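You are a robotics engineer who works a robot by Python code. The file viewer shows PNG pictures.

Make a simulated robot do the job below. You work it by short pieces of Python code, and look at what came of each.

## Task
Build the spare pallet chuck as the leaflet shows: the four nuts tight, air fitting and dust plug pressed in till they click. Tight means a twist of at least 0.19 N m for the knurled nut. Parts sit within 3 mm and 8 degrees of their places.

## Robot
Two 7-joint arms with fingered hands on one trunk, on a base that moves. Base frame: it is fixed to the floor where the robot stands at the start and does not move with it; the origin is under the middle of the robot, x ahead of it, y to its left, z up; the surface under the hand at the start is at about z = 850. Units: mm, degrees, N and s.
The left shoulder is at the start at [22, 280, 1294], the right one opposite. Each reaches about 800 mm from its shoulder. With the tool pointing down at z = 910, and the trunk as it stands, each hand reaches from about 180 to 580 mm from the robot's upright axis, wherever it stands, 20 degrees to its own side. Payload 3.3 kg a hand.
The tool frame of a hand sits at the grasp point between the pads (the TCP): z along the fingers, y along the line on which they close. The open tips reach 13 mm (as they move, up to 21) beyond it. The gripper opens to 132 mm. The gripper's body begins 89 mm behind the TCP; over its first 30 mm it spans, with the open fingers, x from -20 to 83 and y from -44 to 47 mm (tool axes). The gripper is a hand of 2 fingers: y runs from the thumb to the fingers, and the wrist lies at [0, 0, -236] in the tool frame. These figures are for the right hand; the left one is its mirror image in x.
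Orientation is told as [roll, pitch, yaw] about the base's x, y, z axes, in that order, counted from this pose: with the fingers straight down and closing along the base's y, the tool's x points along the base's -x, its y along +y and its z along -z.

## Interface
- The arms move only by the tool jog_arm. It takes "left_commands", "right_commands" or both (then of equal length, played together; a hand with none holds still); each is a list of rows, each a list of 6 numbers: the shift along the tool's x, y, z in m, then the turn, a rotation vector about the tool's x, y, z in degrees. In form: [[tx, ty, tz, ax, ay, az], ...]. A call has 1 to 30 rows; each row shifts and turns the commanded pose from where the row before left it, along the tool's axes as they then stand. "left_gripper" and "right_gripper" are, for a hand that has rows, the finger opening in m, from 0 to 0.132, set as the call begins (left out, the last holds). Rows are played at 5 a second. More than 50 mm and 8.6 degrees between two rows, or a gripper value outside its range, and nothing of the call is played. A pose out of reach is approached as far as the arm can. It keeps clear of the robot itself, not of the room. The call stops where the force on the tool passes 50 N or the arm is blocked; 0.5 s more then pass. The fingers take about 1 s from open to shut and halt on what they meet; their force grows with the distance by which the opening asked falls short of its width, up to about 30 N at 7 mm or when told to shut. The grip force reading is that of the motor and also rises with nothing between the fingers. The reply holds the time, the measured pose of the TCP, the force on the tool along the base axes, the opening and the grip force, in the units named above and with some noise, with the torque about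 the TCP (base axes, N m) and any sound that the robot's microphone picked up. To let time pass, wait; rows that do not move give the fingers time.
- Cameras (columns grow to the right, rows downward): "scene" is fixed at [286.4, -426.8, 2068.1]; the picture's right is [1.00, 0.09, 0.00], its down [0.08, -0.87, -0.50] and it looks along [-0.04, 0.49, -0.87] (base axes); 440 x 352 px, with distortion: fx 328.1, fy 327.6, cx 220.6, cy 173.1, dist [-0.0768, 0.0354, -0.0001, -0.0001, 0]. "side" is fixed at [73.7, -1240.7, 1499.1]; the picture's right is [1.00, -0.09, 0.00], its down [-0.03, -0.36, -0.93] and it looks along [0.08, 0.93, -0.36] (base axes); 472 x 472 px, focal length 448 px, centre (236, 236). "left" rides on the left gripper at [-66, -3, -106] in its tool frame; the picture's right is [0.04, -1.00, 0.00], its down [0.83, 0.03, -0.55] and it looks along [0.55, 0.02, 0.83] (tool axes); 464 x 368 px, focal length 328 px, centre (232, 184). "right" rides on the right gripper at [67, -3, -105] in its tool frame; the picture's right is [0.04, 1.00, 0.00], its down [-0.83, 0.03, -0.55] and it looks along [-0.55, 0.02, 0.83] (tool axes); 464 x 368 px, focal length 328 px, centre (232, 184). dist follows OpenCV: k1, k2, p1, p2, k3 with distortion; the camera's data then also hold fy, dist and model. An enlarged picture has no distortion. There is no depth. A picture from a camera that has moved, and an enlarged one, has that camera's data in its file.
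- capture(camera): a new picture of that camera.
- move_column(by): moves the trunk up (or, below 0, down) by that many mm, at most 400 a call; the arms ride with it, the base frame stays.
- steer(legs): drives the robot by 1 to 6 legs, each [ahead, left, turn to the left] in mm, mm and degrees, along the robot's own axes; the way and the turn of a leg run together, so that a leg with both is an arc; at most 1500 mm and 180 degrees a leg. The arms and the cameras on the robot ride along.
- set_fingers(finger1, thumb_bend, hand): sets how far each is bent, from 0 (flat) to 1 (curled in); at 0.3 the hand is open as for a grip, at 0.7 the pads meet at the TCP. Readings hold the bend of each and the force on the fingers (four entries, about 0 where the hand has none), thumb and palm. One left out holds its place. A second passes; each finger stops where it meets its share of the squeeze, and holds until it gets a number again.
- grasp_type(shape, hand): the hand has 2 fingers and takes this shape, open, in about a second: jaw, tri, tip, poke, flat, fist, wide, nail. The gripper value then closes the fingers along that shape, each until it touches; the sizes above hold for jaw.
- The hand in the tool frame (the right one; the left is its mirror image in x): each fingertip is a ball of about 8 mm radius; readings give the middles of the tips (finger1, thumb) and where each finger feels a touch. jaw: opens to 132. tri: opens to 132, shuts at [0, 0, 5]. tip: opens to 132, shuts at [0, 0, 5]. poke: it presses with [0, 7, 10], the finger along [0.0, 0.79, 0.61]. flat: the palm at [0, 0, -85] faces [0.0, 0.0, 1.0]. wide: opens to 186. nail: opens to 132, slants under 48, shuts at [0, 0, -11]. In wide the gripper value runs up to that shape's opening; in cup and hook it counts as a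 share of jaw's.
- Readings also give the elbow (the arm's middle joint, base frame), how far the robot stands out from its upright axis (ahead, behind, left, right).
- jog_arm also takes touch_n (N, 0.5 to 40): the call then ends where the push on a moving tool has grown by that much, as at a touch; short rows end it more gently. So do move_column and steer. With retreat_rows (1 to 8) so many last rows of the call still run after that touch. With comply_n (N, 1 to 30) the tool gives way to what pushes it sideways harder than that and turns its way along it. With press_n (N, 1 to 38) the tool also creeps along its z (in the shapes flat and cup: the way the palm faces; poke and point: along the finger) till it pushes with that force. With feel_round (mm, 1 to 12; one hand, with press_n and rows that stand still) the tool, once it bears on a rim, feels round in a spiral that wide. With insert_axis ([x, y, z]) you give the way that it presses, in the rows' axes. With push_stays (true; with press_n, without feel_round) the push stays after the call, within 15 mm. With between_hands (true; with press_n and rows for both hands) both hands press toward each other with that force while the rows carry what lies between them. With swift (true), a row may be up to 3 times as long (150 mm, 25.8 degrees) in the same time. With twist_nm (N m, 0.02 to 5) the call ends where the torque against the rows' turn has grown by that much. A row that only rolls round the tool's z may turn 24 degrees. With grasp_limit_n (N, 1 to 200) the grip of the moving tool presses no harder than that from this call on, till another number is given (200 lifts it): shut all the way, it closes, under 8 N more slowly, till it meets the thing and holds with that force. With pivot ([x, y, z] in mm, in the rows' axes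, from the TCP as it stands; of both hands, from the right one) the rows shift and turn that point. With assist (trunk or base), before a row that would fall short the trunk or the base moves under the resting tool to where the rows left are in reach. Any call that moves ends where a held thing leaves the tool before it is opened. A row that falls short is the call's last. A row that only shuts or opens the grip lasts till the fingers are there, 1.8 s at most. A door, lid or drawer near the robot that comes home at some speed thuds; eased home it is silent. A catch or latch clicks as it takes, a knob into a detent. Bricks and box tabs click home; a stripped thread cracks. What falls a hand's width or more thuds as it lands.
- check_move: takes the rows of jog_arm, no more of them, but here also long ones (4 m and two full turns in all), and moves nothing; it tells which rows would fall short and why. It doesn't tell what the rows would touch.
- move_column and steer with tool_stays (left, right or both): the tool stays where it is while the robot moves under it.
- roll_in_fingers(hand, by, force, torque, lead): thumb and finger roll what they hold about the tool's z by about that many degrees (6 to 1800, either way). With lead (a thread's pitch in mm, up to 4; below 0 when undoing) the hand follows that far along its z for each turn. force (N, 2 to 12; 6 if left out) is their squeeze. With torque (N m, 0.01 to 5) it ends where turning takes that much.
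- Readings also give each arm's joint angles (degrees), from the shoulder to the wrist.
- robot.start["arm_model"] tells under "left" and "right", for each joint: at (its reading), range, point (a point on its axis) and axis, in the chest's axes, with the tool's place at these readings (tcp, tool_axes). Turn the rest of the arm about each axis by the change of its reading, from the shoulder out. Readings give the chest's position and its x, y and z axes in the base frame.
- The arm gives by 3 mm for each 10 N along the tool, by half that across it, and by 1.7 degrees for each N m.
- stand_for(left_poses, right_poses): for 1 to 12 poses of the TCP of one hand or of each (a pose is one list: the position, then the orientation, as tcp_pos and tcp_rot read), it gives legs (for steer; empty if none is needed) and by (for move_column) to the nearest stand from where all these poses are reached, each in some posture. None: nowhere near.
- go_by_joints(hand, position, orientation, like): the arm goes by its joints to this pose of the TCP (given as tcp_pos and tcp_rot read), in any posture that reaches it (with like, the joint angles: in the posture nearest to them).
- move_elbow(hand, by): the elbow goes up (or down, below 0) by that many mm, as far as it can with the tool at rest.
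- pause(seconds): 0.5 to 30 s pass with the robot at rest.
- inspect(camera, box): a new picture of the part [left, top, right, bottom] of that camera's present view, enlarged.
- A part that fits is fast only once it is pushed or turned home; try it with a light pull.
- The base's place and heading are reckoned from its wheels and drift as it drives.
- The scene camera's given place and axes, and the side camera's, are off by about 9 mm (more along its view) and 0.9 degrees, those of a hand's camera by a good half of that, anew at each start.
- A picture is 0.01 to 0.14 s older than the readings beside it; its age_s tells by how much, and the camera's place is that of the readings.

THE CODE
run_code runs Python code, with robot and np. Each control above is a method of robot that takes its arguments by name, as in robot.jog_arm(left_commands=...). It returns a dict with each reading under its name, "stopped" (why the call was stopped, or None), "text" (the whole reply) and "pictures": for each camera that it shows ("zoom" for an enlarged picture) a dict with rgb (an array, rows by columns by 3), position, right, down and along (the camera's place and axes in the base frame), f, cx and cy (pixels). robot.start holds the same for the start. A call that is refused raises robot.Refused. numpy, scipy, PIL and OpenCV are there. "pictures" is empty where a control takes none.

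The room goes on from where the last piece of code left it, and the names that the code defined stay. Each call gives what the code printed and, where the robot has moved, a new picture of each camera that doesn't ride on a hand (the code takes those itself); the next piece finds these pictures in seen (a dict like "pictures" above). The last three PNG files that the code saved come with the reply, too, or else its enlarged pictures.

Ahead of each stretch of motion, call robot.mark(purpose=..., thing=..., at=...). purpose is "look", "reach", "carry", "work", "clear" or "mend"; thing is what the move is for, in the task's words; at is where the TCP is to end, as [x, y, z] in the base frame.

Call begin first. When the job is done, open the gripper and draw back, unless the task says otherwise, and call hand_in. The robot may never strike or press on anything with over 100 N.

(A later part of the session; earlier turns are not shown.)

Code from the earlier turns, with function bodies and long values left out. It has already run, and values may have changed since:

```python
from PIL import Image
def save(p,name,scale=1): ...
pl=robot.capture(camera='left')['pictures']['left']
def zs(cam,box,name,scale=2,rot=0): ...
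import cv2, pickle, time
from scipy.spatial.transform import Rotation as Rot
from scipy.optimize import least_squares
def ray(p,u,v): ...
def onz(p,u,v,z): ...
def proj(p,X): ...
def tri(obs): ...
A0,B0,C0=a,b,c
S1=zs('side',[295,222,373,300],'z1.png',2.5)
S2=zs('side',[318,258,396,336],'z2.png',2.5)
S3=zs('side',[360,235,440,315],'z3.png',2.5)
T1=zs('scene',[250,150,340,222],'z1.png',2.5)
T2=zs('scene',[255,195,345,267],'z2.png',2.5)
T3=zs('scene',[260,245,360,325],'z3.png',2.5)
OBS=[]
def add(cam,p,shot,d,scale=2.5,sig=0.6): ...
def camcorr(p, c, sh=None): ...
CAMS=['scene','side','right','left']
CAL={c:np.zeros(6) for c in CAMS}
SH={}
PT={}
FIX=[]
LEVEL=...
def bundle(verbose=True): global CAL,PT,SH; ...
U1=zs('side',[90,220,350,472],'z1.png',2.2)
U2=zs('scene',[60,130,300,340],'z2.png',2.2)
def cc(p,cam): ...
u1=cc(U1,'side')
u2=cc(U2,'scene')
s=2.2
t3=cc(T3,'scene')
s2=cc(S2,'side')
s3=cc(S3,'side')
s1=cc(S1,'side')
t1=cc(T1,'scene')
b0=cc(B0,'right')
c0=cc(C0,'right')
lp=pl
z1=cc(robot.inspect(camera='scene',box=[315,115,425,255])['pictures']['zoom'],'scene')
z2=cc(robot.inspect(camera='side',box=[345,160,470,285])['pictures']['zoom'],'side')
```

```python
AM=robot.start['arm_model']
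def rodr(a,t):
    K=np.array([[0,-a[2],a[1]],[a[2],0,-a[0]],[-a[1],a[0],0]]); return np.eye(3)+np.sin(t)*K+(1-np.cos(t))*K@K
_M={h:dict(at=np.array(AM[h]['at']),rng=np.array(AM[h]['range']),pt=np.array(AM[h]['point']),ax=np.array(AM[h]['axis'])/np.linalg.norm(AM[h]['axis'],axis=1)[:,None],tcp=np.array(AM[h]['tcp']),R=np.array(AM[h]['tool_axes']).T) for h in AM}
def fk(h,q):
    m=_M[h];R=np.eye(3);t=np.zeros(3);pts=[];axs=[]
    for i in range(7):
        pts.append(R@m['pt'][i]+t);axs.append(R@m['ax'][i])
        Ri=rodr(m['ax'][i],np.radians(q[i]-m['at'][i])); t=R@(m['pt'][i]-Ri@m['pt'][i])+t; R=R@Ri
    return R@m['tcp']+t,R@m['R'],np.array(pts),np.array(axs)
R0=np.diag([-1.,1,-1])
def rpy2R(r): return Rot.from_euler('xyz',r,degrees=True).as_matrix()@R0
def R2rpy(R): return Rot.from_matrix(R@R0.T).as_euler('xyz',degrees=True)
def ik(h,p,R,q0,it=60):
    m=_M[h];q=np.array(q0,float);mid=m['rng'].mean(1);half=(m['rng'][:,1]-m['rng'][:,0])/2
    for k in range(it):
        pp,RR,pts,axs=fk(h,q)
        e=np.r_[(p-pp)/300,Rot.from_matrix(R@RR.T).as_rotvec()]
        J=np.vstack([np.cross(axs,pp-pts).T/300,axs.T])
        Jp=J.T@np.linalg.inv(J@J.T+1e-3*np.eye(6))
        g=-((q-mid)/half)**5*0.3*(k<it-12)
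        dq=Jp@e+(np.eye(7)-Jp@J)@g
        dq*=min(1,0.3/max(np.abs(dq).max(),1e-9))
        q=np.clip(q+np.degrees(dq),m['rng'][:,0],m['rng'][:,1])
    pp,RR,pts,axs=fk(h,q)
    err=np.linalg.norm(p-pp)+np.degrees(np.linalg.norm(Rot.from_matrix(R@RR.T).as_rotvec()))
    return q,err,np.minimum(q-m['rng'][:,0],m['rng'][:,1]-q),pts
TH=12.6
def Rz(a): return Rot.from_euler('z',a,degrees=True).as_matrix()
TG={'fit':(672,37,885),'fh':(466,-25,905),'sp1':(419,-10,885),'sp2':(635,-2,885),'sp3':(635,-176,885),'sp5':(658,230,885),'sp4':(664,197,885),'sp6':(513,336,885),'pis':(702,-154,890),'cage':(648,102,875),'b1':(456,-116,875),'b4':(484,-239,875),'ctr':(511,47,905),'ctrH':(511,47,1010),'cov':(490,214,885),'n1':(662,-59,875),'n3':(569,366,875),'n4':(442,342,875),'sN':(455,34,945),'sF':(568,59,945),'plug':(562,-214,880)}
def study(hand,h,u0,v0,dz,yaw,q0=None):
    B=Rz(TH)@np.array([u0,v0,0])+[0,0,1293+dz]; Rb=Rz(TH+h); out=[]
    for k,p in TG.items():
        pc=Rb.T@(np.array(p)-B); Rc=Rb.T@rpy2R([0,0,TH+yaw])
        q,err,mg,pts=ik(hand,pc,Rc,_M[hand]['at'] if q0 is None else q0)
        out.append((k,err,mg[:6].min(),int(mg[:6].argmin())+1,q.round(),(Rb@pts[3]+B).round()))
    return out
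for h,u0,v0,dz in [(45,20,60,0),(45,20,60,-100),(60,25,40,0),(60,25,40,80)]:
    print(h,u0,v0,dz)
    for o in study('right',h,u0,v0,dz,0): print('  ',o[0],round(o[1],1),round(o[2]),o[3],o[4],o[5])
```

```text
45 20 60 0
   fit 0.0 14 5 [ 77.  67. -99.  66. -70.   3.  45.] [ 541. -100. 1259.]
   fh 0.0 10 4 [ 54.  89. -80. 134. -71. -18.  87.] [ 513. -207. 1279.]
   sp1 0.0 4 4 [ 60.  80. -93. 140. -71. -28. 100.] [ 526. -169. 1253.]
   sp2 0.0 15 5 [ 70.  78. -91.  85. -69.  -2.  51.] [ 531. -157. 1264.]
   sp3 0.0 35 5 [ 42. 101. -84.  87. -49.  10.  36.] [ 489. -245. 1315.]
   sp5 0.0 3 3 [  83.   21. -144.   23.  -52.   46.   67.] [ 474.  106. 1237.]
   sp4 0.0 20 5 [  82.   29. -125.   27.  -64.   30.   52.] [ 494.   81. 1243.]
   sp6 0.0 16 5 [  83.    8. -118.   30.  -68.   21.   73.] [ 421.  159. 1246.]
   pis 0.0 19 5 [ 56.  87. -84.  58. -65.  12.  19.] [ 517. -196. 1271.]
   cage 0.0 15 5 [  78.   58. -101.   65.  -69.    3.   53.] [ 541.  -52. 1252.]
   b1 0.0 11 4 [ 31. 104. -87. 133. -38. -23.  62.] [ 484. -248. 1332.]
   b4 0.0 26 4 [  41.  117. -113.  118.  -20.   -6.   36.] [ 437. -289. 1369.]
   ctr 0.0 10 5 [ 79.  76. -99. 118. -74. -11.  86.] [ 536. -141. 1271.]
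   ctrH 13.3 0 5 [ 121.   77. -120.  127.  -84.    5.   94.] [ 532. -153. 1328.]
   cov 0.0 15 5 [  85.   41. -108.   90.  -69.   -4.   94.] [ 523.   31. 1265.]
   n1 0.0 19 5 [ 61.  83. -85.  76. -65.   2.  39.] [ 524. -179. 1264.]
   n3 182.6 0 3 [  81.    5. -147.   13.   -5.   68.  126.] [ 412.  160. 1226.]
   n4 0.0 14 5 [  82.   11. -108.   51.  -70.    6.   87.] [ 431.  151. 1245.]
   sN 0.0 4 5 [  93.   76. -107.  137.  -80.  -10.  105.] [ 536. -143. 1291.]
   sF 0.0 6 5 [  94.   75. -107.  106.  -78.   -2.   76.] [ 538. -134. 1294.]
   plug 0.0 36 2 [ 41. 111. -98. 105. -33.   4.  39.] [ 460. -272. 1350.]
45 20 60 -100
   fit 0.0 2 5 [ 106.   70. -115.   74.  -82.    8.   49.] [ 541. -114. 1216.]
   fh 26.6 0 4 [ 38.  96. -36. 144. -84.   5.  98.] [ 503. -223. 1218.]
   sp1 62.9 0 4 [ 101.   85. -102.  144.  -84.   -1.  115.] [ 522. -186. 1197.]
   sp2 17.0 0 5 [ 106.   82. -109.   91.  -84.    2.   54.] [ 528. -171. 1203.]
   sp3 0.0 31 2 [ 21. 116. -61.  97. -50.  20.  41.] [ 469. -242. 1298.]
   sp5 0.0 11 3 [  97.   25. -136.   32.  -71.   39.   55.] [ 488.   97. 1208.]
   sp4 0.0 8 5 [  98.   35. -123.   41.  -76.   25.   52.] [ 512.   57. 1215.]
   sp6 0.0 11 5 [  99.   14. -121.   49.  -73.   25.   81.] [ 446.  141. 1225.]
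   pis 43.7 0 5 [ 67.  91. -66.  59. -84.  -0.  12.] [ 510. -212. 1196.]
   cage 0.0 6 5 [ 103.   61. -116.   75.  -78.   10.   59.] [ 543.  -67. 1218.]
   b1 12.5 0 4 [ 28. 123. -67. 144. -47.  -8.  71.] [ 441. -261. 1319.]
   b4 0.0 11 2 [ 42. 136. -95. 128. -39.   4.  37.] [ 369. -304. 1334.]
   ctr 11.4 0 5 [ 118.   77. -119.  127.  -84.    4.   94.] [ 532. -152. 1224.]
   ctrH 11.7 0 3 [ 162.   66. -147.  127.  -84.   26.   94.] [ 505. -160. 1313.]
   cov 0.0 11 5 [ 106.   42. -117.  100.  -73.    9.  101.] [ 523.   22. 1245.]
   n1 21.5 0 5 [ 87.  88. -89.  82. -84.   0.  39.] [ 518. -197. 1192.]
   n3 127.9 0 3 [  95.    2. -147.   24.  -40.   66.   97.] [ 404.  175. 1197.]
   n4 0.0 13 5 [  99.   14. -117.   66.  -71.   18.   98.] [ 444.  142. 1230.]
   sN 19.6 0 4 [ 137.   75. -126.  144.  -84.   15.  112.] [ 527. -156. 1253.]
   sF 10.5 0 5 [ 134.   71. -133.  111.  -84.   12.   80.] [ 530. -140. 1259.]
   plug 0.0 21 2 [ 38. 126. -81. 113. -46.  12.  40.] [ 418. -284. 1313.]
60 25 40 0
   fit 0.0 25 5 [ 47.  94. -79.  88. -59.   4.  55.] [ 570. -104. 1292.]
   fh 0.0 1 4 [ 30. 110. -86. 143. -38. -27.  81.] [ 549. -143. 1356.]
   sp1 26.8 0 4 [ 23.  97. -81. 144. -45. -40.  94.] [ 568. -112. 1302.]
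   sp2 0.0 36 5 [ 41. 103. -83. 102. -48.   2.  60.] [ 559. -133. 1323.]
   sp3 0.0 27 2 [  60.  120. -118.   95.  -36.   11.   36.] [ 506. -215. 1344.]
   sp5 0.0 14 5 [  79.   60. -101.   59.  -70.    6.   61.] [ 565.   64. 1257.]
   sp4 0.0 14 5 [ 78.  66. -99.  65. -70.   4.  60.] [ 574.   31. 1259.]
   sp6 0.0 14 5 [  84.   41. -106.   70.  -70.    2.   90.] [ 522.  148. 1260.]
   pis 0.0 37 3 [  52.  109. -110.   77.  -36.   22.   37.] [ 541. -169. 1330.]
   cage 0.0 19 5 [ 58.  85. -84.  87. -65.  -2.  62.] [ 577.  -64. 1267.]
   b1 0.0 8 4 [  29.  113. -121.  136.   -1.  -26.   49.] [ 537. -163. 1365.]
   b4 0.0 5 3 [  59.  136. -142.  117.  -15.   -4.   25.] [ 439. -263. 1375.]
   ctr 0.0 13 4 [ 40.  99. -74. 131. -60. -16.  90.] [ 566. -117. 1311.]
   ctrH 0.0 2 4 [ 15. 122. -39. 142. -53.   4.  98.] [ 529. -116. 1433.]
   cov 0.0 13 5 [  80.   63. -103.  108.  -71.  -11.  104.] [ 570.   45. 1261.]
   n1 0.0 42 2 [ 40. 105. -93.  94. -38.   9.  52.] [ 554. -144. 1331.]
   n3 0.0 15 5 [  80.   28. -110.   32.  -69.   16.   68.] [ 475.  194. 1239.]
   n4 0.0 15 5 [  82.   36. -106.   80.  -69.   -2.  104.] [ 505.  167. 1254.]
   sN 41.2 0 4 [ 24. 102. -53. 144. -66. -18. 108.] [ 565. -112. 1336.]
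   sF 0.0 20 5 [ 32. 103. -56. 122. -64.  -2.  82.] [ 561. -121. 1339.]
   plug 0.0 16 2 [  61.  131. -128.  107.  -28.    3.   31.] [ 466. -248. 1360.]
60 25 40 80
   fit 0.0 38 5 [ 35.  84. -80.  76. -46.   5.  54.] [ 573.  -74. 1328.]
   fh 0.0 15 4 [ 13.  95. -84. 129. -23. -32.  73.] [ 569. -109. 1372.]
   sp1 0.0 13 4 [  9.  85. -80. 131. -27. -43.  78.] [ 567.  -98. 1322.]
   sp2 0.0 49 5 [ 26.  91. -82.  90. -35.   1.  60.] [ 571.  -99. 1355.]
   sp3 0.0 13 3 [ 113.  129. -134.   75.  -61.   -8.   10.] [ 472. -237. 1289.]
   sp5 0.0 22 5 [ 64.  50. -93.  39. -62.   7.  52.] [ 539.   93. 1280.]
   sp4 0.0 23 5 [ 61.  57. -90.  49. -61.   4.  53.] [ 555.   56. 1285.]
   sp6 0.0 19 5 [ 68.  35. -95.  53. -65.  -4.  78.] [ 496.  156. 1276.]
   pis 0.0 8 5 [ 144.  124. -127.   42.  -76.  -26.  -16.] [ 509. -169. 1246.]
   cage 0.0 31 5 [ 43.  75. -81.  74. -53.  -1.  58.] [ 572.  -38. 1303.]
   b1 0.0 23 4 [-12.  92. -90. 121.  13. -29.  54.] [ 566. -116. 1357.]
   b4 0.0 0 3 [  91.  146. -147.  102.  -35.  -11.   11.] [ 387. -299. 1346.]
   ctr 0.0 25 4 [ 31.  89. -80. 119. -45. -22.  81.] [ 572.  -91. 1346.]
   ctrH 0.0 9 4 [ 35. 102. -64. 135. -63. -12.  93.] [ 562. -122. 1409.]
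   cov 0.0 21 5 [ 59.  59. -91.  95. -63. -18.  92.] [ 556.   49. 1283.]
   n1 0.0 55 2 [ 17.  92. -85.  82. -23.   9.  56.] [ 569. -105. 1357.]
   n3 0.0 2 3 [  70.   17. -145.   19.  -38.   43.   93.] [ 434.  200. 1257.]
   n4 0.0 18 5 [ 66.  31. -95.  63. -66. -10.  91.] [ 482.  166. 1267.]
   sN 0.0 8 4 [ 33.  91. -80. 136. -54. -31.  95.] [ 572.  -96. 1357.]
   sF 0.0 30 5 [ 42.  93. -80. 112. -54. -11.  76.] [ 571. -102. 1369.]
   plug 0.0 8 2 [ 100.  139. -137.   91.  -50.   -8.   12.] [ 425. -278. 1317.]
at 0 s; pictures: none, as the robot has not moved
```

```python
ST=dict(robot.start)
def upd(r):
    for k,v in r.items():
        if k not in('pictures',): ST[k]=v
    return r
def pose(h): return np.array(ST[h+'_tcp_pos'],float),rpy2R(ST[h+'_tcp_rot'])
def rows_from(p0,R0_,poses):
    rows=[];p,R=p0,R0_
    for pn,Rn in poses:
        rows.append([float(x) for x in np.r_[R.T@(np.array(pn)-p)/1000,np.degrees(Rot.from_matrix(R.T@Rn).as_rotvec())]]); p,R=np.array(pn),Rn
    return rows
def emul(hand,h,u0,v0,dz,seq):
    B=Rz(TH)@np.array([u0,v0,0])+[0,0,dz]; Rb=Rz(TH+h)
    ps=[(Rb.T@(np.array(p,float)-B),Rb.T@rpy2R([0,0,TH+y])) for p,y in seq]
    r=robot.check_move(**{hand+'_commands':rows_from(*pose(hand),ps)}); return r
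for h,u0,v0,dz in [(-35,25,-265,0),(-35,25,-265,50)]:
    print(h,u0,v0,dz)
    for o in study('left',h,u0,v0,dz,-90): print('  ',o[0],round(o[1],1),round(o[2]),o[3],o[4],o[5])
seq=[((672,37,885),-60),((466,-25,960),-60),((419,-10,885),-60),((511,47,1000),-60),((658,230,885),-60),((511,47,1000),-60),((702,-154,890),-60),((511,47,1000),-60),((456,-116,875),-60),((484,-239,875),-60),((511,47,1000),-60),((569,366,875),-60),((455,34,945),-60)]
r=emul('left',-35,25,-265,30,seq); print(r['text']); print(r.keys())
```

```text
-35 25 -265 0
   fit 178.2 0 3 [ 103.   34. -147.   62.  -29.   40. -172.] [ 489.   45. 1330.]
   fh 2.3 15 5 [  90.   61. -115.  124.  -69.  -13. -172.] [ 447.  159. 1285.]
   sp1 0.0 12 4 [  79.   65. -108.  132.  -71.  -22. -171.] [ 431.  178. 1257.]
   sp2 112.2 0 3 [ 105.   36. -147.   77.  -34.   25. -172.] [ 487.   53. 1337.]
   sp3 14.0 0 3 [  97.   12. -147.   62.  -38.   29. -172.] [ 487.  -70. 1305.]
   sp5 281.1 0 3 [  94.   48. -147.   29.  -11.   74. -172.] [ 473.  111. 1285.]
   sp4 396.1 0 3 [ 113.   49. -147.   49.  -11.   67. -172.] [ 464.  118. 1352.]
   sp6 86.3 10 3 [ 100.   87. -137.   60.  -58.   18. -172.] [ 346.  254. 1280.]
   pis 117.2 0 3 [  87.    5. -147.   27.  -32.   57. -172.] [ 475. -100. 1254.]
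   cage 226.0 0 3 [ 108.   43. -147.   66.  -29.   40. -172.] [ 477.   90. 1340.]
   b1 0.0 19 5 [  87.   39. -117.  116.  -65.  -14. -161.] [ 487.   61. 1269.]
   b4 0.0 25 3 [  91.   14. -122.   92.  -58.    0. -157.] [ 487.  -69. 1287.]
   ctr 23.2 16 3 [ 104.   69. -131.  112.  -62.   -6. -172.] [ 418.  196. 1306.]
   ctrH 18.6 2 5 [ 124.   73. -126.  120.  -82.    6. -172.] [ 398.  212. 1341.]
   cov 60.6 23 5 [  61.   93.  -91.   97.  -61.   -2. -172.] [ 323.  266. 1289.]
   n1 94.2 0 3 [  98.   25. -147.   64.  -32.   32. -172.] [ 494.   -4. 1311.]
   n3 28.5 0 3 [  45.   65. -147.    2.   33.   67. -172.] [ 376.  205. 1179.]
   n4 36.3 0 1 [ -66.  120.  -51.   81.   31.   19. -172.] [ 416.  196. 1330.]
   sN 9.5 5 5 [  95.   76. -109.  131.  -79.   -8. -172.] [ 396.  219. 1294.]
   sF 78.0 0 3 [ 123.   58. -147.  100.  -54.   12. -172.] [ 434.  163. 1365.]
   plug 0.0 15 3 [  95.   14. -132.   78.  -51.   13. -169.] [ 488.  -62. 1301.]
-35 25 -265 50
   fit 164.8 0 3 [  92.   32. -147.   53.  -22.   40. -172.] [ 493.   33. 1332.]
   fh 7.3 24 3 [  86.   57. -123.  117.  -58.  -17. -172.] [ 455.  144. 1318.]
   sp1 7.5 21 4 [  73.   62. -115.  123.  -59.  -27. -172.] [ 435.  167. 1287.]
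   sp2 114.5 0 3 [  96.   33. -147.   69.  -28.   25. -172.] [ 492.   38. 1347.]
   sp3 23.8 0 3 [  88.    9. -147.   53.  -35.   30. -172.] [ 482.  -82. 1310.]
   sp5 93.4 0 3 [  61.   47. -147.    7.   10.   65. -172.] [ 440.  120. 1223.]
   sp4 223.1 0 3 [  83.   45. -147.   29.   -4.   64. -172.] [ 474.   97. 1295.]
   sp6 652.6 0 6 [ 162.  107. -118.   36.   42.  115. -127.] [ 305.  266. 1280.]
   pis 151.7 0 3 [  76.    5. -147.   13.  -14.   62. -164.] [ 462.  -98. 1252.]
   cage 208.8 0 3 [  95.   41. -147.   58.  -20.   39. -172.] [ 485.   77. 1342.]
   b1 0.0 26 5 [  79.   37. -119.  108.  -58.  -18. -167.] [ 484.   53. 1286.]
   b4 0.0 22 3 [  84.   11. -125.   85.  -54.   -2. -161.] [ 481.  -78. 1300.]
   ctr 53.5 0 3 [ 105.   59. -147.  107.  -42.   -5. -172.] [ 445.  161. 1363.]
   ctrH 20.6 9 5 [ 111.   73. -124.  117.  -75.   -1. -172.] [ 405.  208. 1369.]
   cov 60.4 28 3 [  78.   87. -119.   91.  -49.   -1. -172.] [ 344.  254. 1323.]
   n1 93.7 0 3 [  89.   22. -147.   54.  -27.   33. -172.] [ 493.  -17. 1315.]
   n3 35.2 0 3 [  47.   62. -147.   12.   10.   59. -172.] [ 386.  193. 1224.]
   n4 73.4 53 5 [  27.   93.  -88.   73.  -31.   17. -172.] [ 321.  267. 1332.]
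   sN 15.1 15 5 [  85.   74. -111.  125.  -69.  -15. -172.] [ 403.  212. 1325.]
   sF 100.5 0 3 [ 114.   55. -147.   96.  -44.   11. -172.] [ 450.  146. 1396.]
   plug 0.0 12 3 [  88.   11. -135.   70.  -46.   12. -170.] [ 484.  -76. 1315.]
left hand would fall short: row 5, 6, 7, 12, 13 (row 5: joint 3, 7 at its end (1 is at the shoulder); short by 206.0 mm and 0.0 degrees; another posture of the arm reaches the last pose; with assist the robot looks for a place from which the rows are in reach)
left fingertips at the last pose, as now bent (base frame): [[266.0, 474.0, 910.0], [202.0, 339.0, 910.0]]
dict_keys(['stopped', 'text', 'left hand would fall short', 'left fingertips at the last pose, as now bent (base frame)', 'pictures'])
at 0 s; pictures: scene, side
```

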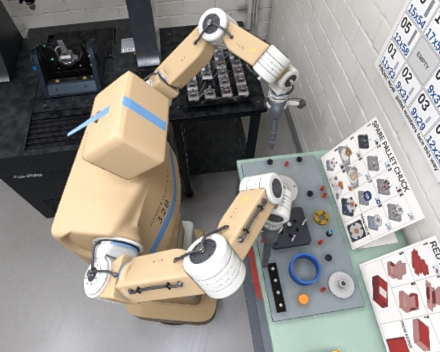

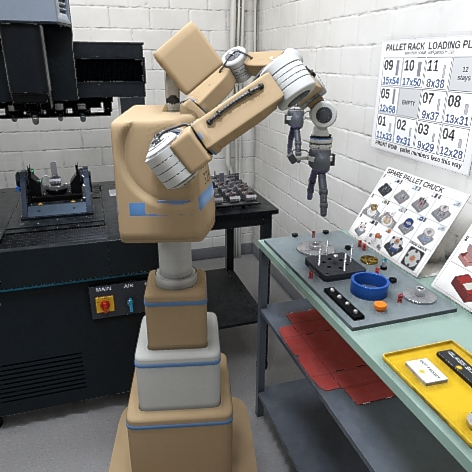

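```python
q0=_M['left']['at'].copy(); q0[6]=0
for h,u0,v0,dz in [(-35,25,-265,0),(-35,25,-265,50)]:
    print(h,u0,v0,dz)
    for o in study('left',h,u0,v0,dz,135,q0): print('  ',o[0],round(o[1],1),round(o[2]),o[3],o[4],o[5])
for dz in (0,40):
  for y in (90,170):
    seq=[((511,47,1100),60),((672,37,885),y),((466,-25,960),y),((419,-10,885),y),((511,47,1000),y),((658,230,885),y),((511,47,1000),y),((702,-154,890),y),((511,47,1000),y),((456,-116,875),y),((484,-239,875),y),((511,47,1000),y),((569,366,875),y),((455,34,945),y)]
    r=emul('left',-35,25,-265,dz,seq); print(dz,y,r['text'])
```

```text
-35 25 -265 0
   fit 0.0 14 5 [  81.   42. -106.   44.  -70.   11.   -5.] [ 482.   75. 1252.]
   fh 0.0 12 5 [  86.   62. -109.  124.  -72.  -13.   50.] [ 444.  163. 1275.]
   sp1 0.0 12 5 [  77.   65. -106.  132.  -72.  -22.   54.] [ 429.  180. 1254.]
   sp2 0.0 15 5 [  83.   47. -105.   67.  -69.    3.   11.] [ 475.   99. 1260.]
   sp3 0.0 14 5 [  83.   17. -109.   48.  -70.    9.   23.] [ 488.  -52. 1253.]
   sp5 0.0 6 3 [  78.   48. -141.   21.  -50.   49.  -15.] [ 464.  115. 1231.]
   sp4 0.0 15 3 [  80.   47. -132.   23.  -58.   40.  -19.] [ 470.  104. 1238.]
   sp6 0.0 22 5 [ 51.  88. -82.  58. -62.  15. -36.] [ 343.  255. 1272.]
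   pis 77.6 0 3 [  83.    4. -147.   20.  -40.   56.   39.] [ 470. -104. 1236.]
   cage 0.0 15 5 [  78.   54. -101.   52.  -69.    7.  -10.] [ 460.  131. 1249.]
   b1 0.0 15 5 [  83.   41. -111.  116.  -69.  -15.   63.] [ 485.   67. 1257.]
   b4 0.0 17 5 [  85.   17. -111.   91.  -67.   -5.   64.] [ 488.  -56. 1261.]
   ctr 0.0 11 5 [  82.   73. -101.  111.  -73.   -9.   27.] [ 408.  206. 1273.]
   ctrH 3.5 0 5 [ 118.   74. -119.  120.  -84.    6.   34.] [ 398.  213. 1333.]
   cov 0.0 24 5 [ 48.  93. -78.  97. -60.  -1.  -7.] [ 324.  265. 1292.]
   n1 0.0 15 5 [  81.   32. -106.   48.  -69.    8.    8.] [ 490.   25. 1246.]
   n3 0.0 9 3 [  65.   63. -138.   16.  -37.   57.  -22.] [ 414.  185. 1213.]
   n4 0.0 42 5 [ 39. 100. -90.  79. -42.  16. -24.] [ 299.  275. 1314.]
   sN 0.0 5 5 [  93.   77. -106.  131.  -79.   -8.   43.] [ 395.  220. 1291.]
   sF 0.0 8 5 [  96.   68. -109.   97.  -76.    1.   19.] [ 424.  190. 1299.]
   plug 0.0 16 5 [  85.   19. -110.   73.  -68.    2.   45.] [ 490.  -42. 1260.]
-35 25 -265 50
   fit 0.0 19 5 [  73.   35. -106.   29.  -65.   15.  -10.] [ 481.   41. 1264.]
   fh 0.0 16 5 [  72.   60. -102.  116.  -68.  -20.   43.] [ 441.  159. 1286.]
   sp1 0.0 17 5 [ 61.  63. -98. 122. -67. -28.  44.] [ 421.  178. 1266.]
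   sp2 0.0 18 5 [ 73.  44. -99.  58. -66.   0.   5.] [ 473.   84. 1272.]
   sp3 0.0 17 5 [  75.   11. -106.   31.  -67.    8.   14.] [ 472.  -79. 1262.]
   sp5 7.8 0 3 [  65.   45. -147.   12.  -25.   58.    7.] [ 450.  107. 1231.]
   sp4 0.0 5 3 [  70.   43. -142.   18.  -37.   50.   -1.] [ 462.   94. 1247.]
   sp6 0.0 31 5 [ 42.  81. -83.  50. -53.  19. -35.] [ 359.  241. 1292.]
   pis 151.5 0 3 [  76.    5. -147.   13.  -15.   62.   60.] [ 463.  -98. 1252.]
   cage 0.0 20 5 [ 68.  48. -97.  39. -64.   8. -16.] [ 463.  105. 1262.]
   b1 0.0 17 5 [  71.   40. -106.  107.  -67.  -21.   54.] [ 474.   67. 1260.]
   b4 0.0 17 5 [  75.   16. -107.   81.  -67.  -11.   56.] [ 478.  -57. 1263.]
   ctr 0.0 17 5 [ 67.  70. -94. 104. -67. -14.  22.] [ 410.  199. 1293.]
   ctrH 0.0 4 5 [ 100.   74. -110.  116.  -80.   -2.   32.] [ 404.  212. 1353.]
   cov 0.0 33 5 [ 41.  88. -80.  90. -51.  -2.  -8.] [ 340.  256. 1318.]
   n1 0.0 18 5 [  73.   26. -103.   31.  -66.    9.   -1.] [ 482.   -7. 1257.]
   n3 5.4 6 4 [  45.   60. -140.    8.    1.   61.   13.] [ 387.  186. 1216.]
   n4 0.0 53 5 [ 26.  93. -87.  73. -31.  18. -20.] [ 321.  266. 1332.]
   sN 0.0 11 5 [ 75.  75. -99. 124. -73. -16.  38.] [ 398.  215. 1314.]
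   sF 0.0 13 5 [  82.   67. -102.   92.  -71.   -4.   15.] [ 428.  184. 1319.]
   plug 0.0 17 5 [  75.   17. -104.   63.  -67.   -4.   37.] [ 480.  -50. 1265.]
0 90 every row is in reach
left fingertips at the last pose, as now bent (base frame): [[173.0, 365.0, 940.0], [296.0, 450.0, 940.0]]
0 170 every row is in reach
left fingertips at the last pose, as now bent (base frame): [[265.0, 340.0, 940.0], [203.0, 475.0, 940.0]]
40 90 left hand would fall short: row 8 (row 8: joint 3 at its end (1 is at the shoulder); short by 11.0 mm and 0.0 degrees; another posture of the arm reaches the last pose; with assist the robot looks for a place from which the rows are in reach)
left fingertips at the last pose, as now bent (base frame): [[173.0, 365.0, 900.0], [296.0, 450.0, 900.0]]
40 170 left hand would fall short: row 8 (row 8: joint 3 at its end (1 is at the shoulder); short by 12.0 mm and 0.0 degrees; another posture of the arm reaches the last pose; with assist the robot looks for a place from which the rows are in reach)
left fingertips at the last pose, as now bent (base frame): [[265.0, 340.0, 900.0], [203.0, 475.0, 900.0]]
at 0 s; pictures: scene, side
```

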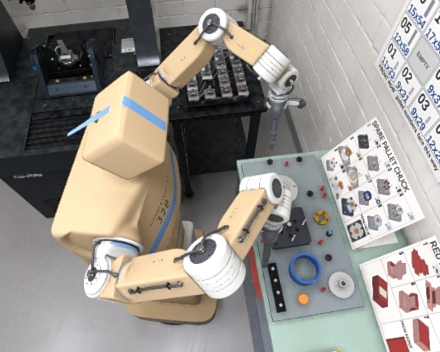

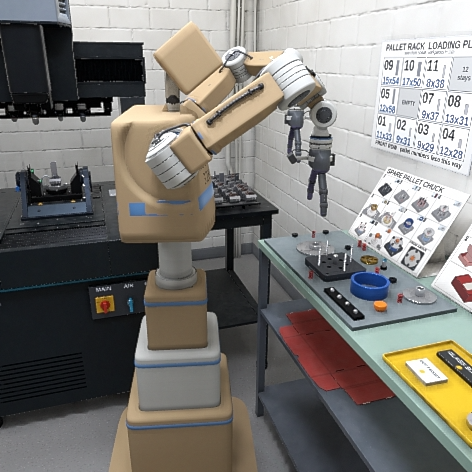

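```python
def rect(p,z,x0,x1,y0,y1,res,grid=None):
    xs=np.arange(x0,x1,res)+res/2;ys=np.arange(y1,y0,-res)-res/2
    X,Y=np.meshgrid(xs,ys);uv=proj(p,np.c_[X.ravel(),Y.ravel(),np.full(X.size,z)]).reshape(*X.shape,2).astype('float32')-0.5
    im=cv2.remap(np.asarray(p['rgb']).astype('uint8'),uv[...,0],uv[...,1],cv2.INTER_CUBIC)
    if grid:
        for x in np.arange(np.ceil(x0/grid)*grid,x1,grid):
            u=int((x-x0)/res);cv2.line(im,(u,0),(u,im.shape[0]),(0,255,255),1);cv2.putText(im,'%g'%x,(u+2,12),0,.4,(255,255,0),1)
        for y in np.arange(np.ceil(y0/grid)*grid,y1,grid):
            v=int((y1-y)/res);cv2.line(im,(0,v),(im.shape[1],v),(0,255,255),1);cv2.putText(im,'%g'%y,(2,v-2),0,.4,(255,255,0),1)
    return im
U3=cc(robot.inspect(camera='scene',box=[100,200,320,352])['pictures']['zoom'],'scene')
Image.fromarray(rect(U3,170,-350,650,-550,300,1.0,100)).save('z1.png')
zs('side',[200,340,472,472],'z2.png',2)
for h,u0,v0,dz in [(-42,25,-255,0),(-42,25,-255,30)]:
    print(h,u0,v0,dz)
    for o in study('left',h,u0,v0,dz,135,q0): print('  ',o[0],round(o[1],1),round(o[2]),o[3],o[4],o[5])
```

```text
-42 25 -255 0
   fit 0.0 14 5 [  80.   58. -102.   62.  -70.    5.    2.] [ 496.  109. 1258.]
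   fh 0.0 10 5 [  82.   71. -105.  130.  -74.  -17.   55.] [ 465.  166. 1270.]
   sp1 0.0 6 4 [  69.   73. -101.  138.  -72.  -26.   58.] [ 451.  179. 1251.]
   sp2 0.0 15 5 [  81.   60. -102.   79.  -69.   -1.   16.] [ 492.  119. 1262.]
   sp3 0.0 15 5 [  84.   31. -108.   65.  -69.    5.   32.] [ 520.  -26. 1260.]
   sp5 0.0 17 5 [  74.   65. -109.   30.  -67.   24.  -32.] [ 476.  144. 1246.]
   sp4 0.0 15 5 [  74.   66. -101.   38.  -69.   16.  -27.] [ 474.  148. 1251.]
   sp6 0.0 41 5 [ 39. 100. -90.  71. -43.  22. -22.] [ 362.  253. 1311.]
   pis 0.0 19 5 [  84.   18. -125.   28.  -65.   29.   15.] [ 508.  -88. 1248.]
   cage 0.0 16 5 [ 74.  68. -96.  66. -68.   3.  -4.] [ 469.  157. 1254.]
   b1 0.0 14 5 [  81.   48. -111.  122.  -70.  -19.   69.] [ 511.   62. 1253.]
   b4 0.0 17 5 [  85.   24. -111.   98.  -67.   -8.   70.] [ 516.  -59. 1261.]
   ctr 0.0 11 5 [ 69.  83. -89. 118. -73. -11.  30.] [ 421.  214. 1273.]
   ctrH 66.7 0 5 [ 109.   86. -103.  127.  -84.    5.   38.] [ 412.  222. 1304.]
   cov 0.0 38 5 [ 40. 104. -84. 103. -46.   1.  -2.] [ 350.  257. 1329.]
   n1 0.0 15 5 [  81.   47. -104.   64.  -69.    3.   16.] [ 513.   55. 1252.]
   n3 0.0 22 4 [  56.   76. -112.   24.  -51.   44.  -38.] [ 429.  198. 1233.]
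   n4 0.0 38 3 [  48.  109. -109.   84.  -31.   17.  -20.] [ 320.  268. 1332.]
   sN 0.0 2 5 [ 74.  87. -88. 138. -82. -10.  47.] [ 408.  225. 1284.]
   sF 0.0 4 5 [  89.   81. -100.  105.  -80.   -3.   21.] [ 434.  202. 1289.]
   plug 0.0 16 5 [  85.   29. -109.   84.  -68.   -2.   52.] [ 520.  -34. 1262.]
-42 25 -255 30
   fit 0.0 17 5 [ 73.  55. -98.  56. -67.   4.  -1.] [ 496.   99. 1267.]
   fh 0.0 13 5 [  71.   70. -100.  126.  -71.  -21.   50.] [ 464.  163. 1279.]
   sp1 0.0 12 4 [ 58.  72. -95. 132. -68. -30.  51.] [ 447.  178. 1261.]
   sp2 0.0 17 5 [ 74.  58. -98.  74. -67.  -2.  13.] [ 492.  112. 1271.]
   sp3 0.0 16 5 [  79.   29. -104.   59.  -68.    2.   28.] [ 516.  -33. 1265.]
   sp5 0.0 23 4 [  69.   61. -115.   25.  -58.   32.  -27.] [ 479.  130. 1254.]
   sp4 0.0 20 5 [  69.   62. -103.   31.  -64.   21.  -27.] [ 480.  131. 1260.]
   sp6 0.0 49 5 [ 31.  95. -89.  67. -35.  24. -19.] [ 374.  247. 1324.]
   pis 0.0 12 3 [  80.   15. -135.   24.  -56.   36.   22.] [ 500.  -96. 1256.]
   cage 0.0 19 5 [ 67.  66. -92.  61. -65.   3.  -7.] [ 471.  147. 1265.]
   b1 0.0 16 5 [  73.   48. -107.  117.  -68.  -23.   64.] [ 505.   64. 1255.]
   b4 0.0 17 5 [  79.   24. -109.   93.  -67.  -11.   66.] [ 511.  -59. 1262.]
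   ctr 0.0 17 5 [ 61.  81. -87. 114. -67. -14.  27.] [ 425.  208. 1290.]
   ctrH 26.2 0 5 [ 94.  86. -96. 125. -84.  -1.  36.] [ 413.  221. 1325.]
   cov 0.0 43 5 [ 37. 100. -87. 100. -41.   0.  -3.] [ 363.  252. 1342.]
   n1 0.0 17 5 [  74.   45. -100.   59.  -67.    1.   12.] [ 510.   46. 1260.]
   n3 0.0 20 4 [  47.   73. -113.   22.  -38.   48.  -26.] [ 427.  193. 1241.]
   n4 0.0 27 3 [  55.  104. -120.   80.  -27.   17.  -19.] [ 331.  267. 1339.]
   sN 0.0 9 5 [ 66.  86. -88. 134. -75. -16.  43.] [ 412.  221. 1305.]
   sF 0.0 9 5 [ 79.  80. -96. 103. -75.  -5.  19.] [ 437.  199. 1307.]
   plug 0.0 17 5 [  79.   28. -106.   79.  -67.   -5.   48.] [ 515.  -37. 1266.]
at 0 s; pictures: z1.png, z2.png
```

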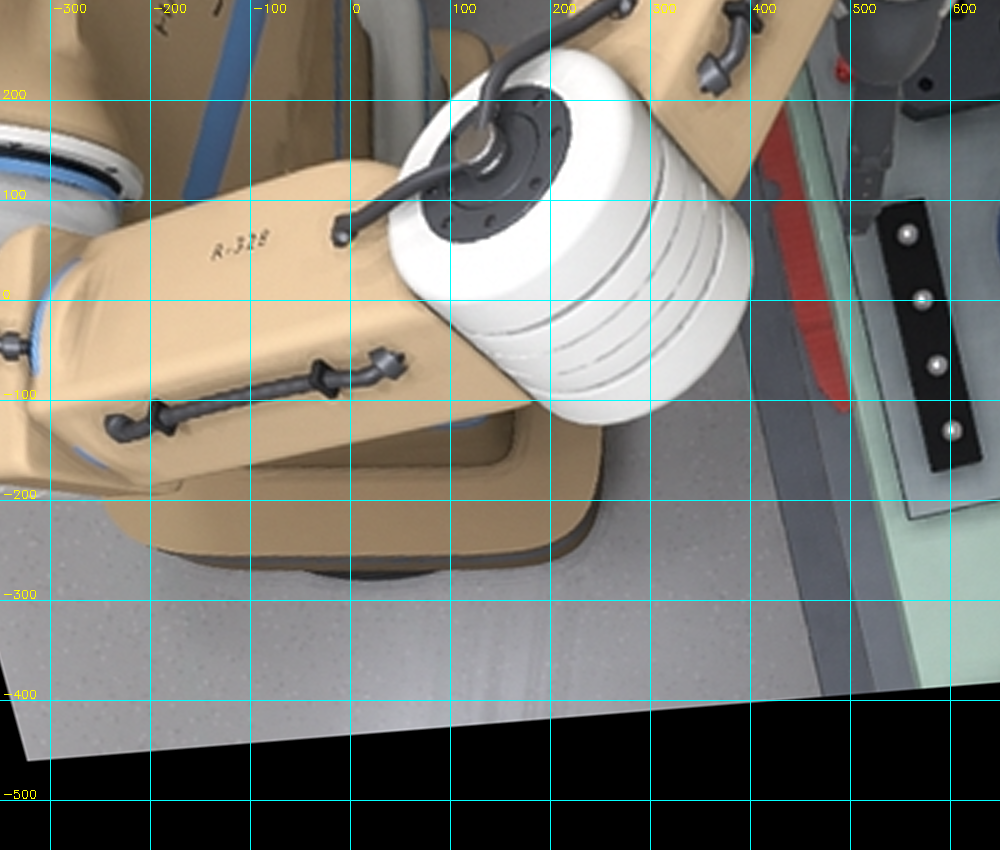

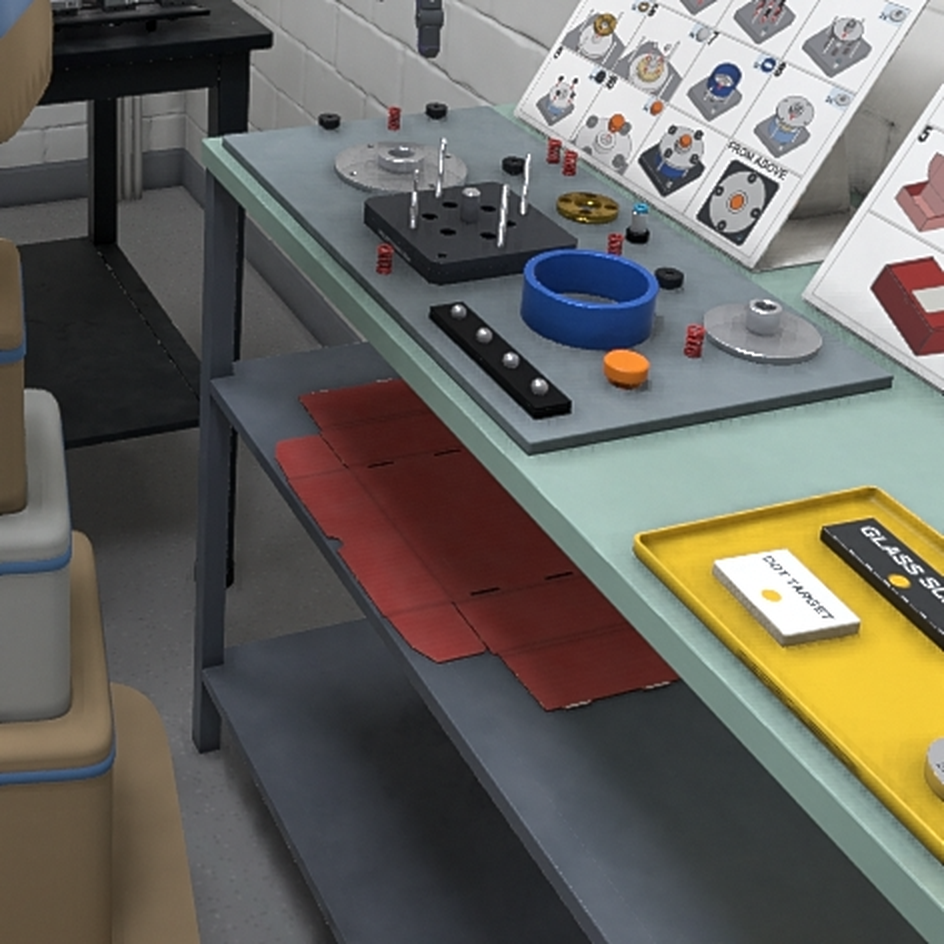

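```python
# a few more sharp pictures from the right hand before it rides away
RZ=[robot.inspect(camera='right',box=b)['pictures']['zoom'] for b in ([150,215,230,278],[165,130,275,230],[110,150,170,200],[285,205,385,265])]
LOG=[]
def rep(r,h='left',extra=False):
    upd(r); LOG.append(r['text'])
    print('t',r.get('t'),'stop',r['stopped'],'| pos',r.get(h+'_tcp_pos'),'rot',r.get(h+'_tcp_rot'),'| F',r.get(h+'_contact_force'),'T',r.get(h+'_ft_torque'),'| w',r.get(h+'_gripper_width'),'gf',r.get(h+'_gripper_force'),'tips',r.get(h+'_fingertips'),'ff',r.get(h+'_finger forces'))
    known=('t:','left_','right_','trunk travel','robot x','stands out','chest ')
    for l in r['text'].split('\n'):
        if not l.startswith(known) or (l.startswith(h+'_') and l.split(':')[0] not in robot.start): print('   >>',l)
    if extra: print('   q',r.get(h+'_joint angles'),'base',r.get('robot x, y, heading'),'chest',r.get('chest position'))
    return r
robot.mark(purpose='reach',thing='air fitting',at=[564,-194,1197])
r=rep(robot.steer(legs=[[0,0,-27.4],[181,-185,0]]),extra=True)
print(r['text'])
```

```text
t 3.8 stop None | pos [567.1, -208.4, 1196.6] rot [-0.1, 0.2, -28.2] | F [-0.7, 0.5, -0.3] T [0.01, -0.02, 0.0] | w 131.6 gf 0.1 tips [[0.5, 73.7, 4.8], [1.0, -75.7, 4.6]] ff [0.0, 0.1, 0.0, 0.0, 0.0, 0.1]
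   q [137.4, 24.4, -122.2, 87.6, -83.8, 42.0, -126.8] base [77.9, -254.2, -28.1] chest [84.6, -257.3, 1292.6]
t: 3.8
left_tcp_pos: [567.1, -208.4, 1196.6]
left_tcp_rot: [-0.1, 0.2, -28.2]
left_contact_force: [-0.7, 0.5, -0.3]
left_ft_torque: [0.01, -0.02, 0.0]
left_gripper_width: 131.6
left_gripper_force: 0.1
left_shape: jaw
left_bend: [0.3, 0.3]
left_finger forces: [0.0, 0.1, 0.0, 0.0, 0.0, 0.1]
left_fingertips: [[0.5, 73.7, 4.8], [1.0, -75.7, 4.6]]
left_joint angles: [137.4, 24.4, -122.2, 87.6, -83.8, 42.0, -126.8]
left_elbow: [447.9, -25.5, 1484.7]
right_tcp_pos: [382.4, -527.7, 1136.4]
right_tcp_rot: [-0.1, 0.3, -28.0]
right_contact_force: [-0.9, -0.5, -0.5]
right_ft_torque: [0.01, 0.01, -0.03]
right_gripper_width: 131.7
right_gripper_force: 0.0
right_shape: jaw
right_bend: [0.3, 0.3]
right_finger forces: [0.0, 0.1, 0.0, 0.0, 0.1, 0.0]
right_fingertips: [[0.0, 74.3, 4.6], [0.0, -74.0, 5.1]]
right_joint angles: [126.5, 2.9, -111.9, 85.1, -73.8, 37.4, 80.5]
right_elbow: [184.3, -617.1, 1458.0]
trunk travel left (down, up): [-575.0, 186.0]
robot x, y, heading: [77.9, -254.2, -28.1]
stands out: [502.0, 295.0, 454.0, 342.0]
chest position: [84.6, -257.3, 1292.6]
chest axes: [[0.8822, -0.4708, -0.0117], [0.4708, 0.8822, -0.0004], [0.0106, -0.0051, 0.9999]]
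at 4 s; pictures: scene, side, 040_zoom.png, 041_zoom.png, 042_zoom.png
```

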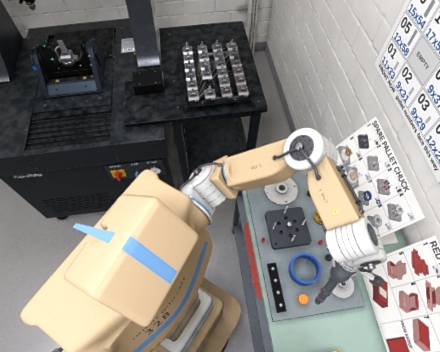

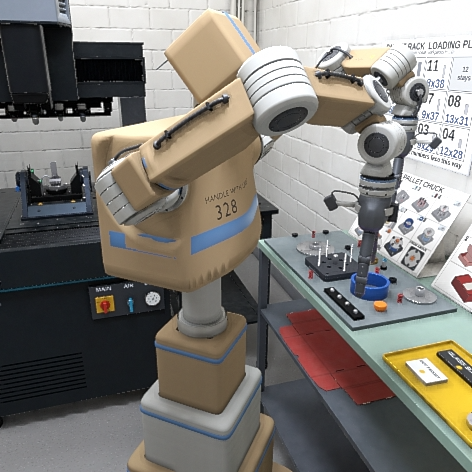

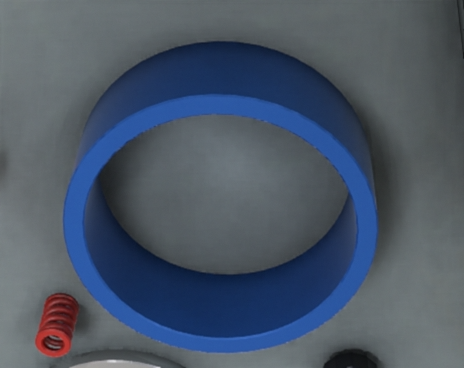

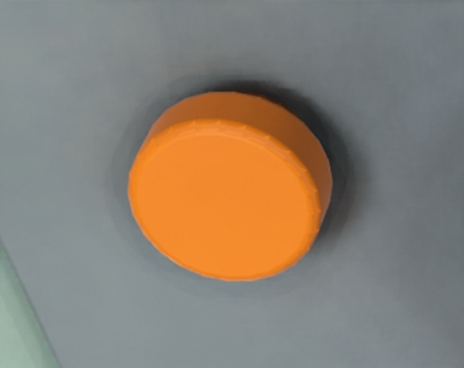

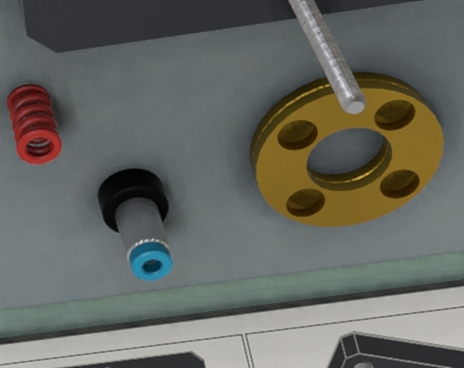

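```python
from scipy.ndimage import map_coordinates, gaussian_filter
FULL={}
def cap(cam='left'):
    r=robot.capture(camera=cam); FULL[cam]=r['pictures'][cam]; return FULL[cam]
def zoomat(X,cam='left',mag=6):
    p=FULL[cam]; H,W=p['rgb'].shape[:2]
    u,v=proj(cc(p,cam),X)
    if cam=='scene':
        x=(u-p['cx'])/p['f'];y=(v-p['cy'])/p['f'];r2=x*x+y*y;k=1-0.0768*r2+0.0354*r2*r2
        u=p['cx']+p['f']*x*k;v=p['cy']+p['f']*y*k
    w,h=W/mag,H/mag
    if not(0<u<W and 0<v<H): return None
    l=float(np.clip(u-w/2,0,W-w));t=float(np.clip(v-h/2,0,H-h))
    return robot.inspect(camera=cam,box=[int(l),int(t),int(l+w),int(t+h)])['pictures']['zoom']
def circ(X,r,n=72,a0=0,a1=360):
    a=np.radians(np.linspace(a0,a1,n,endpoint=(a1-a0)<360)); return np.array(X)+r*np.c_[np.cos(a),np.sin(a),0*a]
def fitc(q,X,r,srch=1.5,fixr=False,pol=0,chan=None,arc=(0,360),it=3):
    """fit a level circle at height X[2] to the edges; pol +1: brighter outside"""
    im=np.asarray(q['rgb']).astype(float)
    ims=[gaussian_filter(im[...,c],0.8) for c in range(3)] if chan is None else [gaussian_filter(im@np.array(chan,float),0.8)]
    X=np.array(X,float);n=90;a=np.radians(np.linspace(arc[0],arc[1],n,endpoint=False));N=np.c_[np.cos(a),np.sin(a),0*a]
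    for k in range(it):
        s=np.linspace(-srch,srch,41)
        P=X[None,None]+N[:,None]*(r+s)[None,:,None]
        uv=proj(q,P.reshape(-1,3))-0.5
        V=np.stack([map_coordinates(i,[uv[:,1],uv[:,0]],order=1,mode='nearest').reshape(n,-1) for i in ims],-1)
        G=np.gradient(V,axis=1)
        g=np.linalg.norm(G,axis=-1) if pol==0 else np.maximum(pol*G.sum(-1),0)
        j=np.clip(g.argmax(1),1,39);gm=g[np.arange(n),j]
        wv=np.maximum(g-0.6*gm[:,None],0)*(np.abs(np.arange(41)[None]-j[:,None])<8)
        off=(wv*s).sum(1)/np.maximum(wv.sum(1),1e-9)
        ok=gm>0.25*np.median(gm)
        f=lambda x:(off-(N[:,0]*x[0]+N[:,1]*x[1]+(0 if fixr else x[2])))[ok]
        so=least_squares(f,np.zeros(3),loss='cauchy',f_scale=srch*0.1)
        X[:2]+=so.x[:2]; r=r+(0 if fixr else so.x[2]); srch=max(srch*0.6,min(srch,0.5))
    return X,r,float(np.median(np.abs(so.fun)))
def draw(q,items,scale=2):
    im=cv2.resize(np.asarray(q['rgb']).astype('uint8'),None,fx=scale,fy=scale,interpolation=cv2.INTER_CUBIC)
    for it in items:
        X,r=it[0],it[1]; col=it[2] if len(it)>2 else (0,255,0)
        if r>0:
            for u,v in proj(q,circ(X,r,48))*scale-0.5: cv2.circle(im,(int(u*16),int(v*16)),14,col,-1,cv2.LINE_AA,4)
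        u,v=proj(q,X)*scale-0.5; cv2.drawMarker(im,(int(round(u)),int(round(v))),col,cv2.MARKER_CROSS,7,1)
    return im
def sheet(ims,name,cols=3):
    H=max(i.shape[0] for i in ims);W=max(i.shape[1] for i in ims);rows=-(-len(ims)//cols)
    S=np.zeros((H*rows,W*min(cols,len(ims)),3),'uint8')
    for k,i in enumerate(ims): S[k//cols*H:k//cols*H+i.shape[0],k%cols*W:k%cols*W+i.shape[1]]=i
    Image.fromarray(S).save(name)
L1=cap('left'); cap('scene'); cap('side')
Image.fromarray(draw(cc(L1,'left'),[(v,0) for v in PT.values()])).save('z1.png')
T4=zoomat([490,214,872],'scene',6);T5=zoomat([511,47,886],'scene',6)
Image.fromarray(draw(cc(T4,'scene'),[(v,0) for v in PT.values()],2.5)).save('z2.png')
Image.fromarray(draw(cc(T5,'scene'),[(v,0) for v in PT.values()],2.5)).save('z3.png')
```

```text
at 4 s; pictures: z1.png, z2.png, z3.png
```

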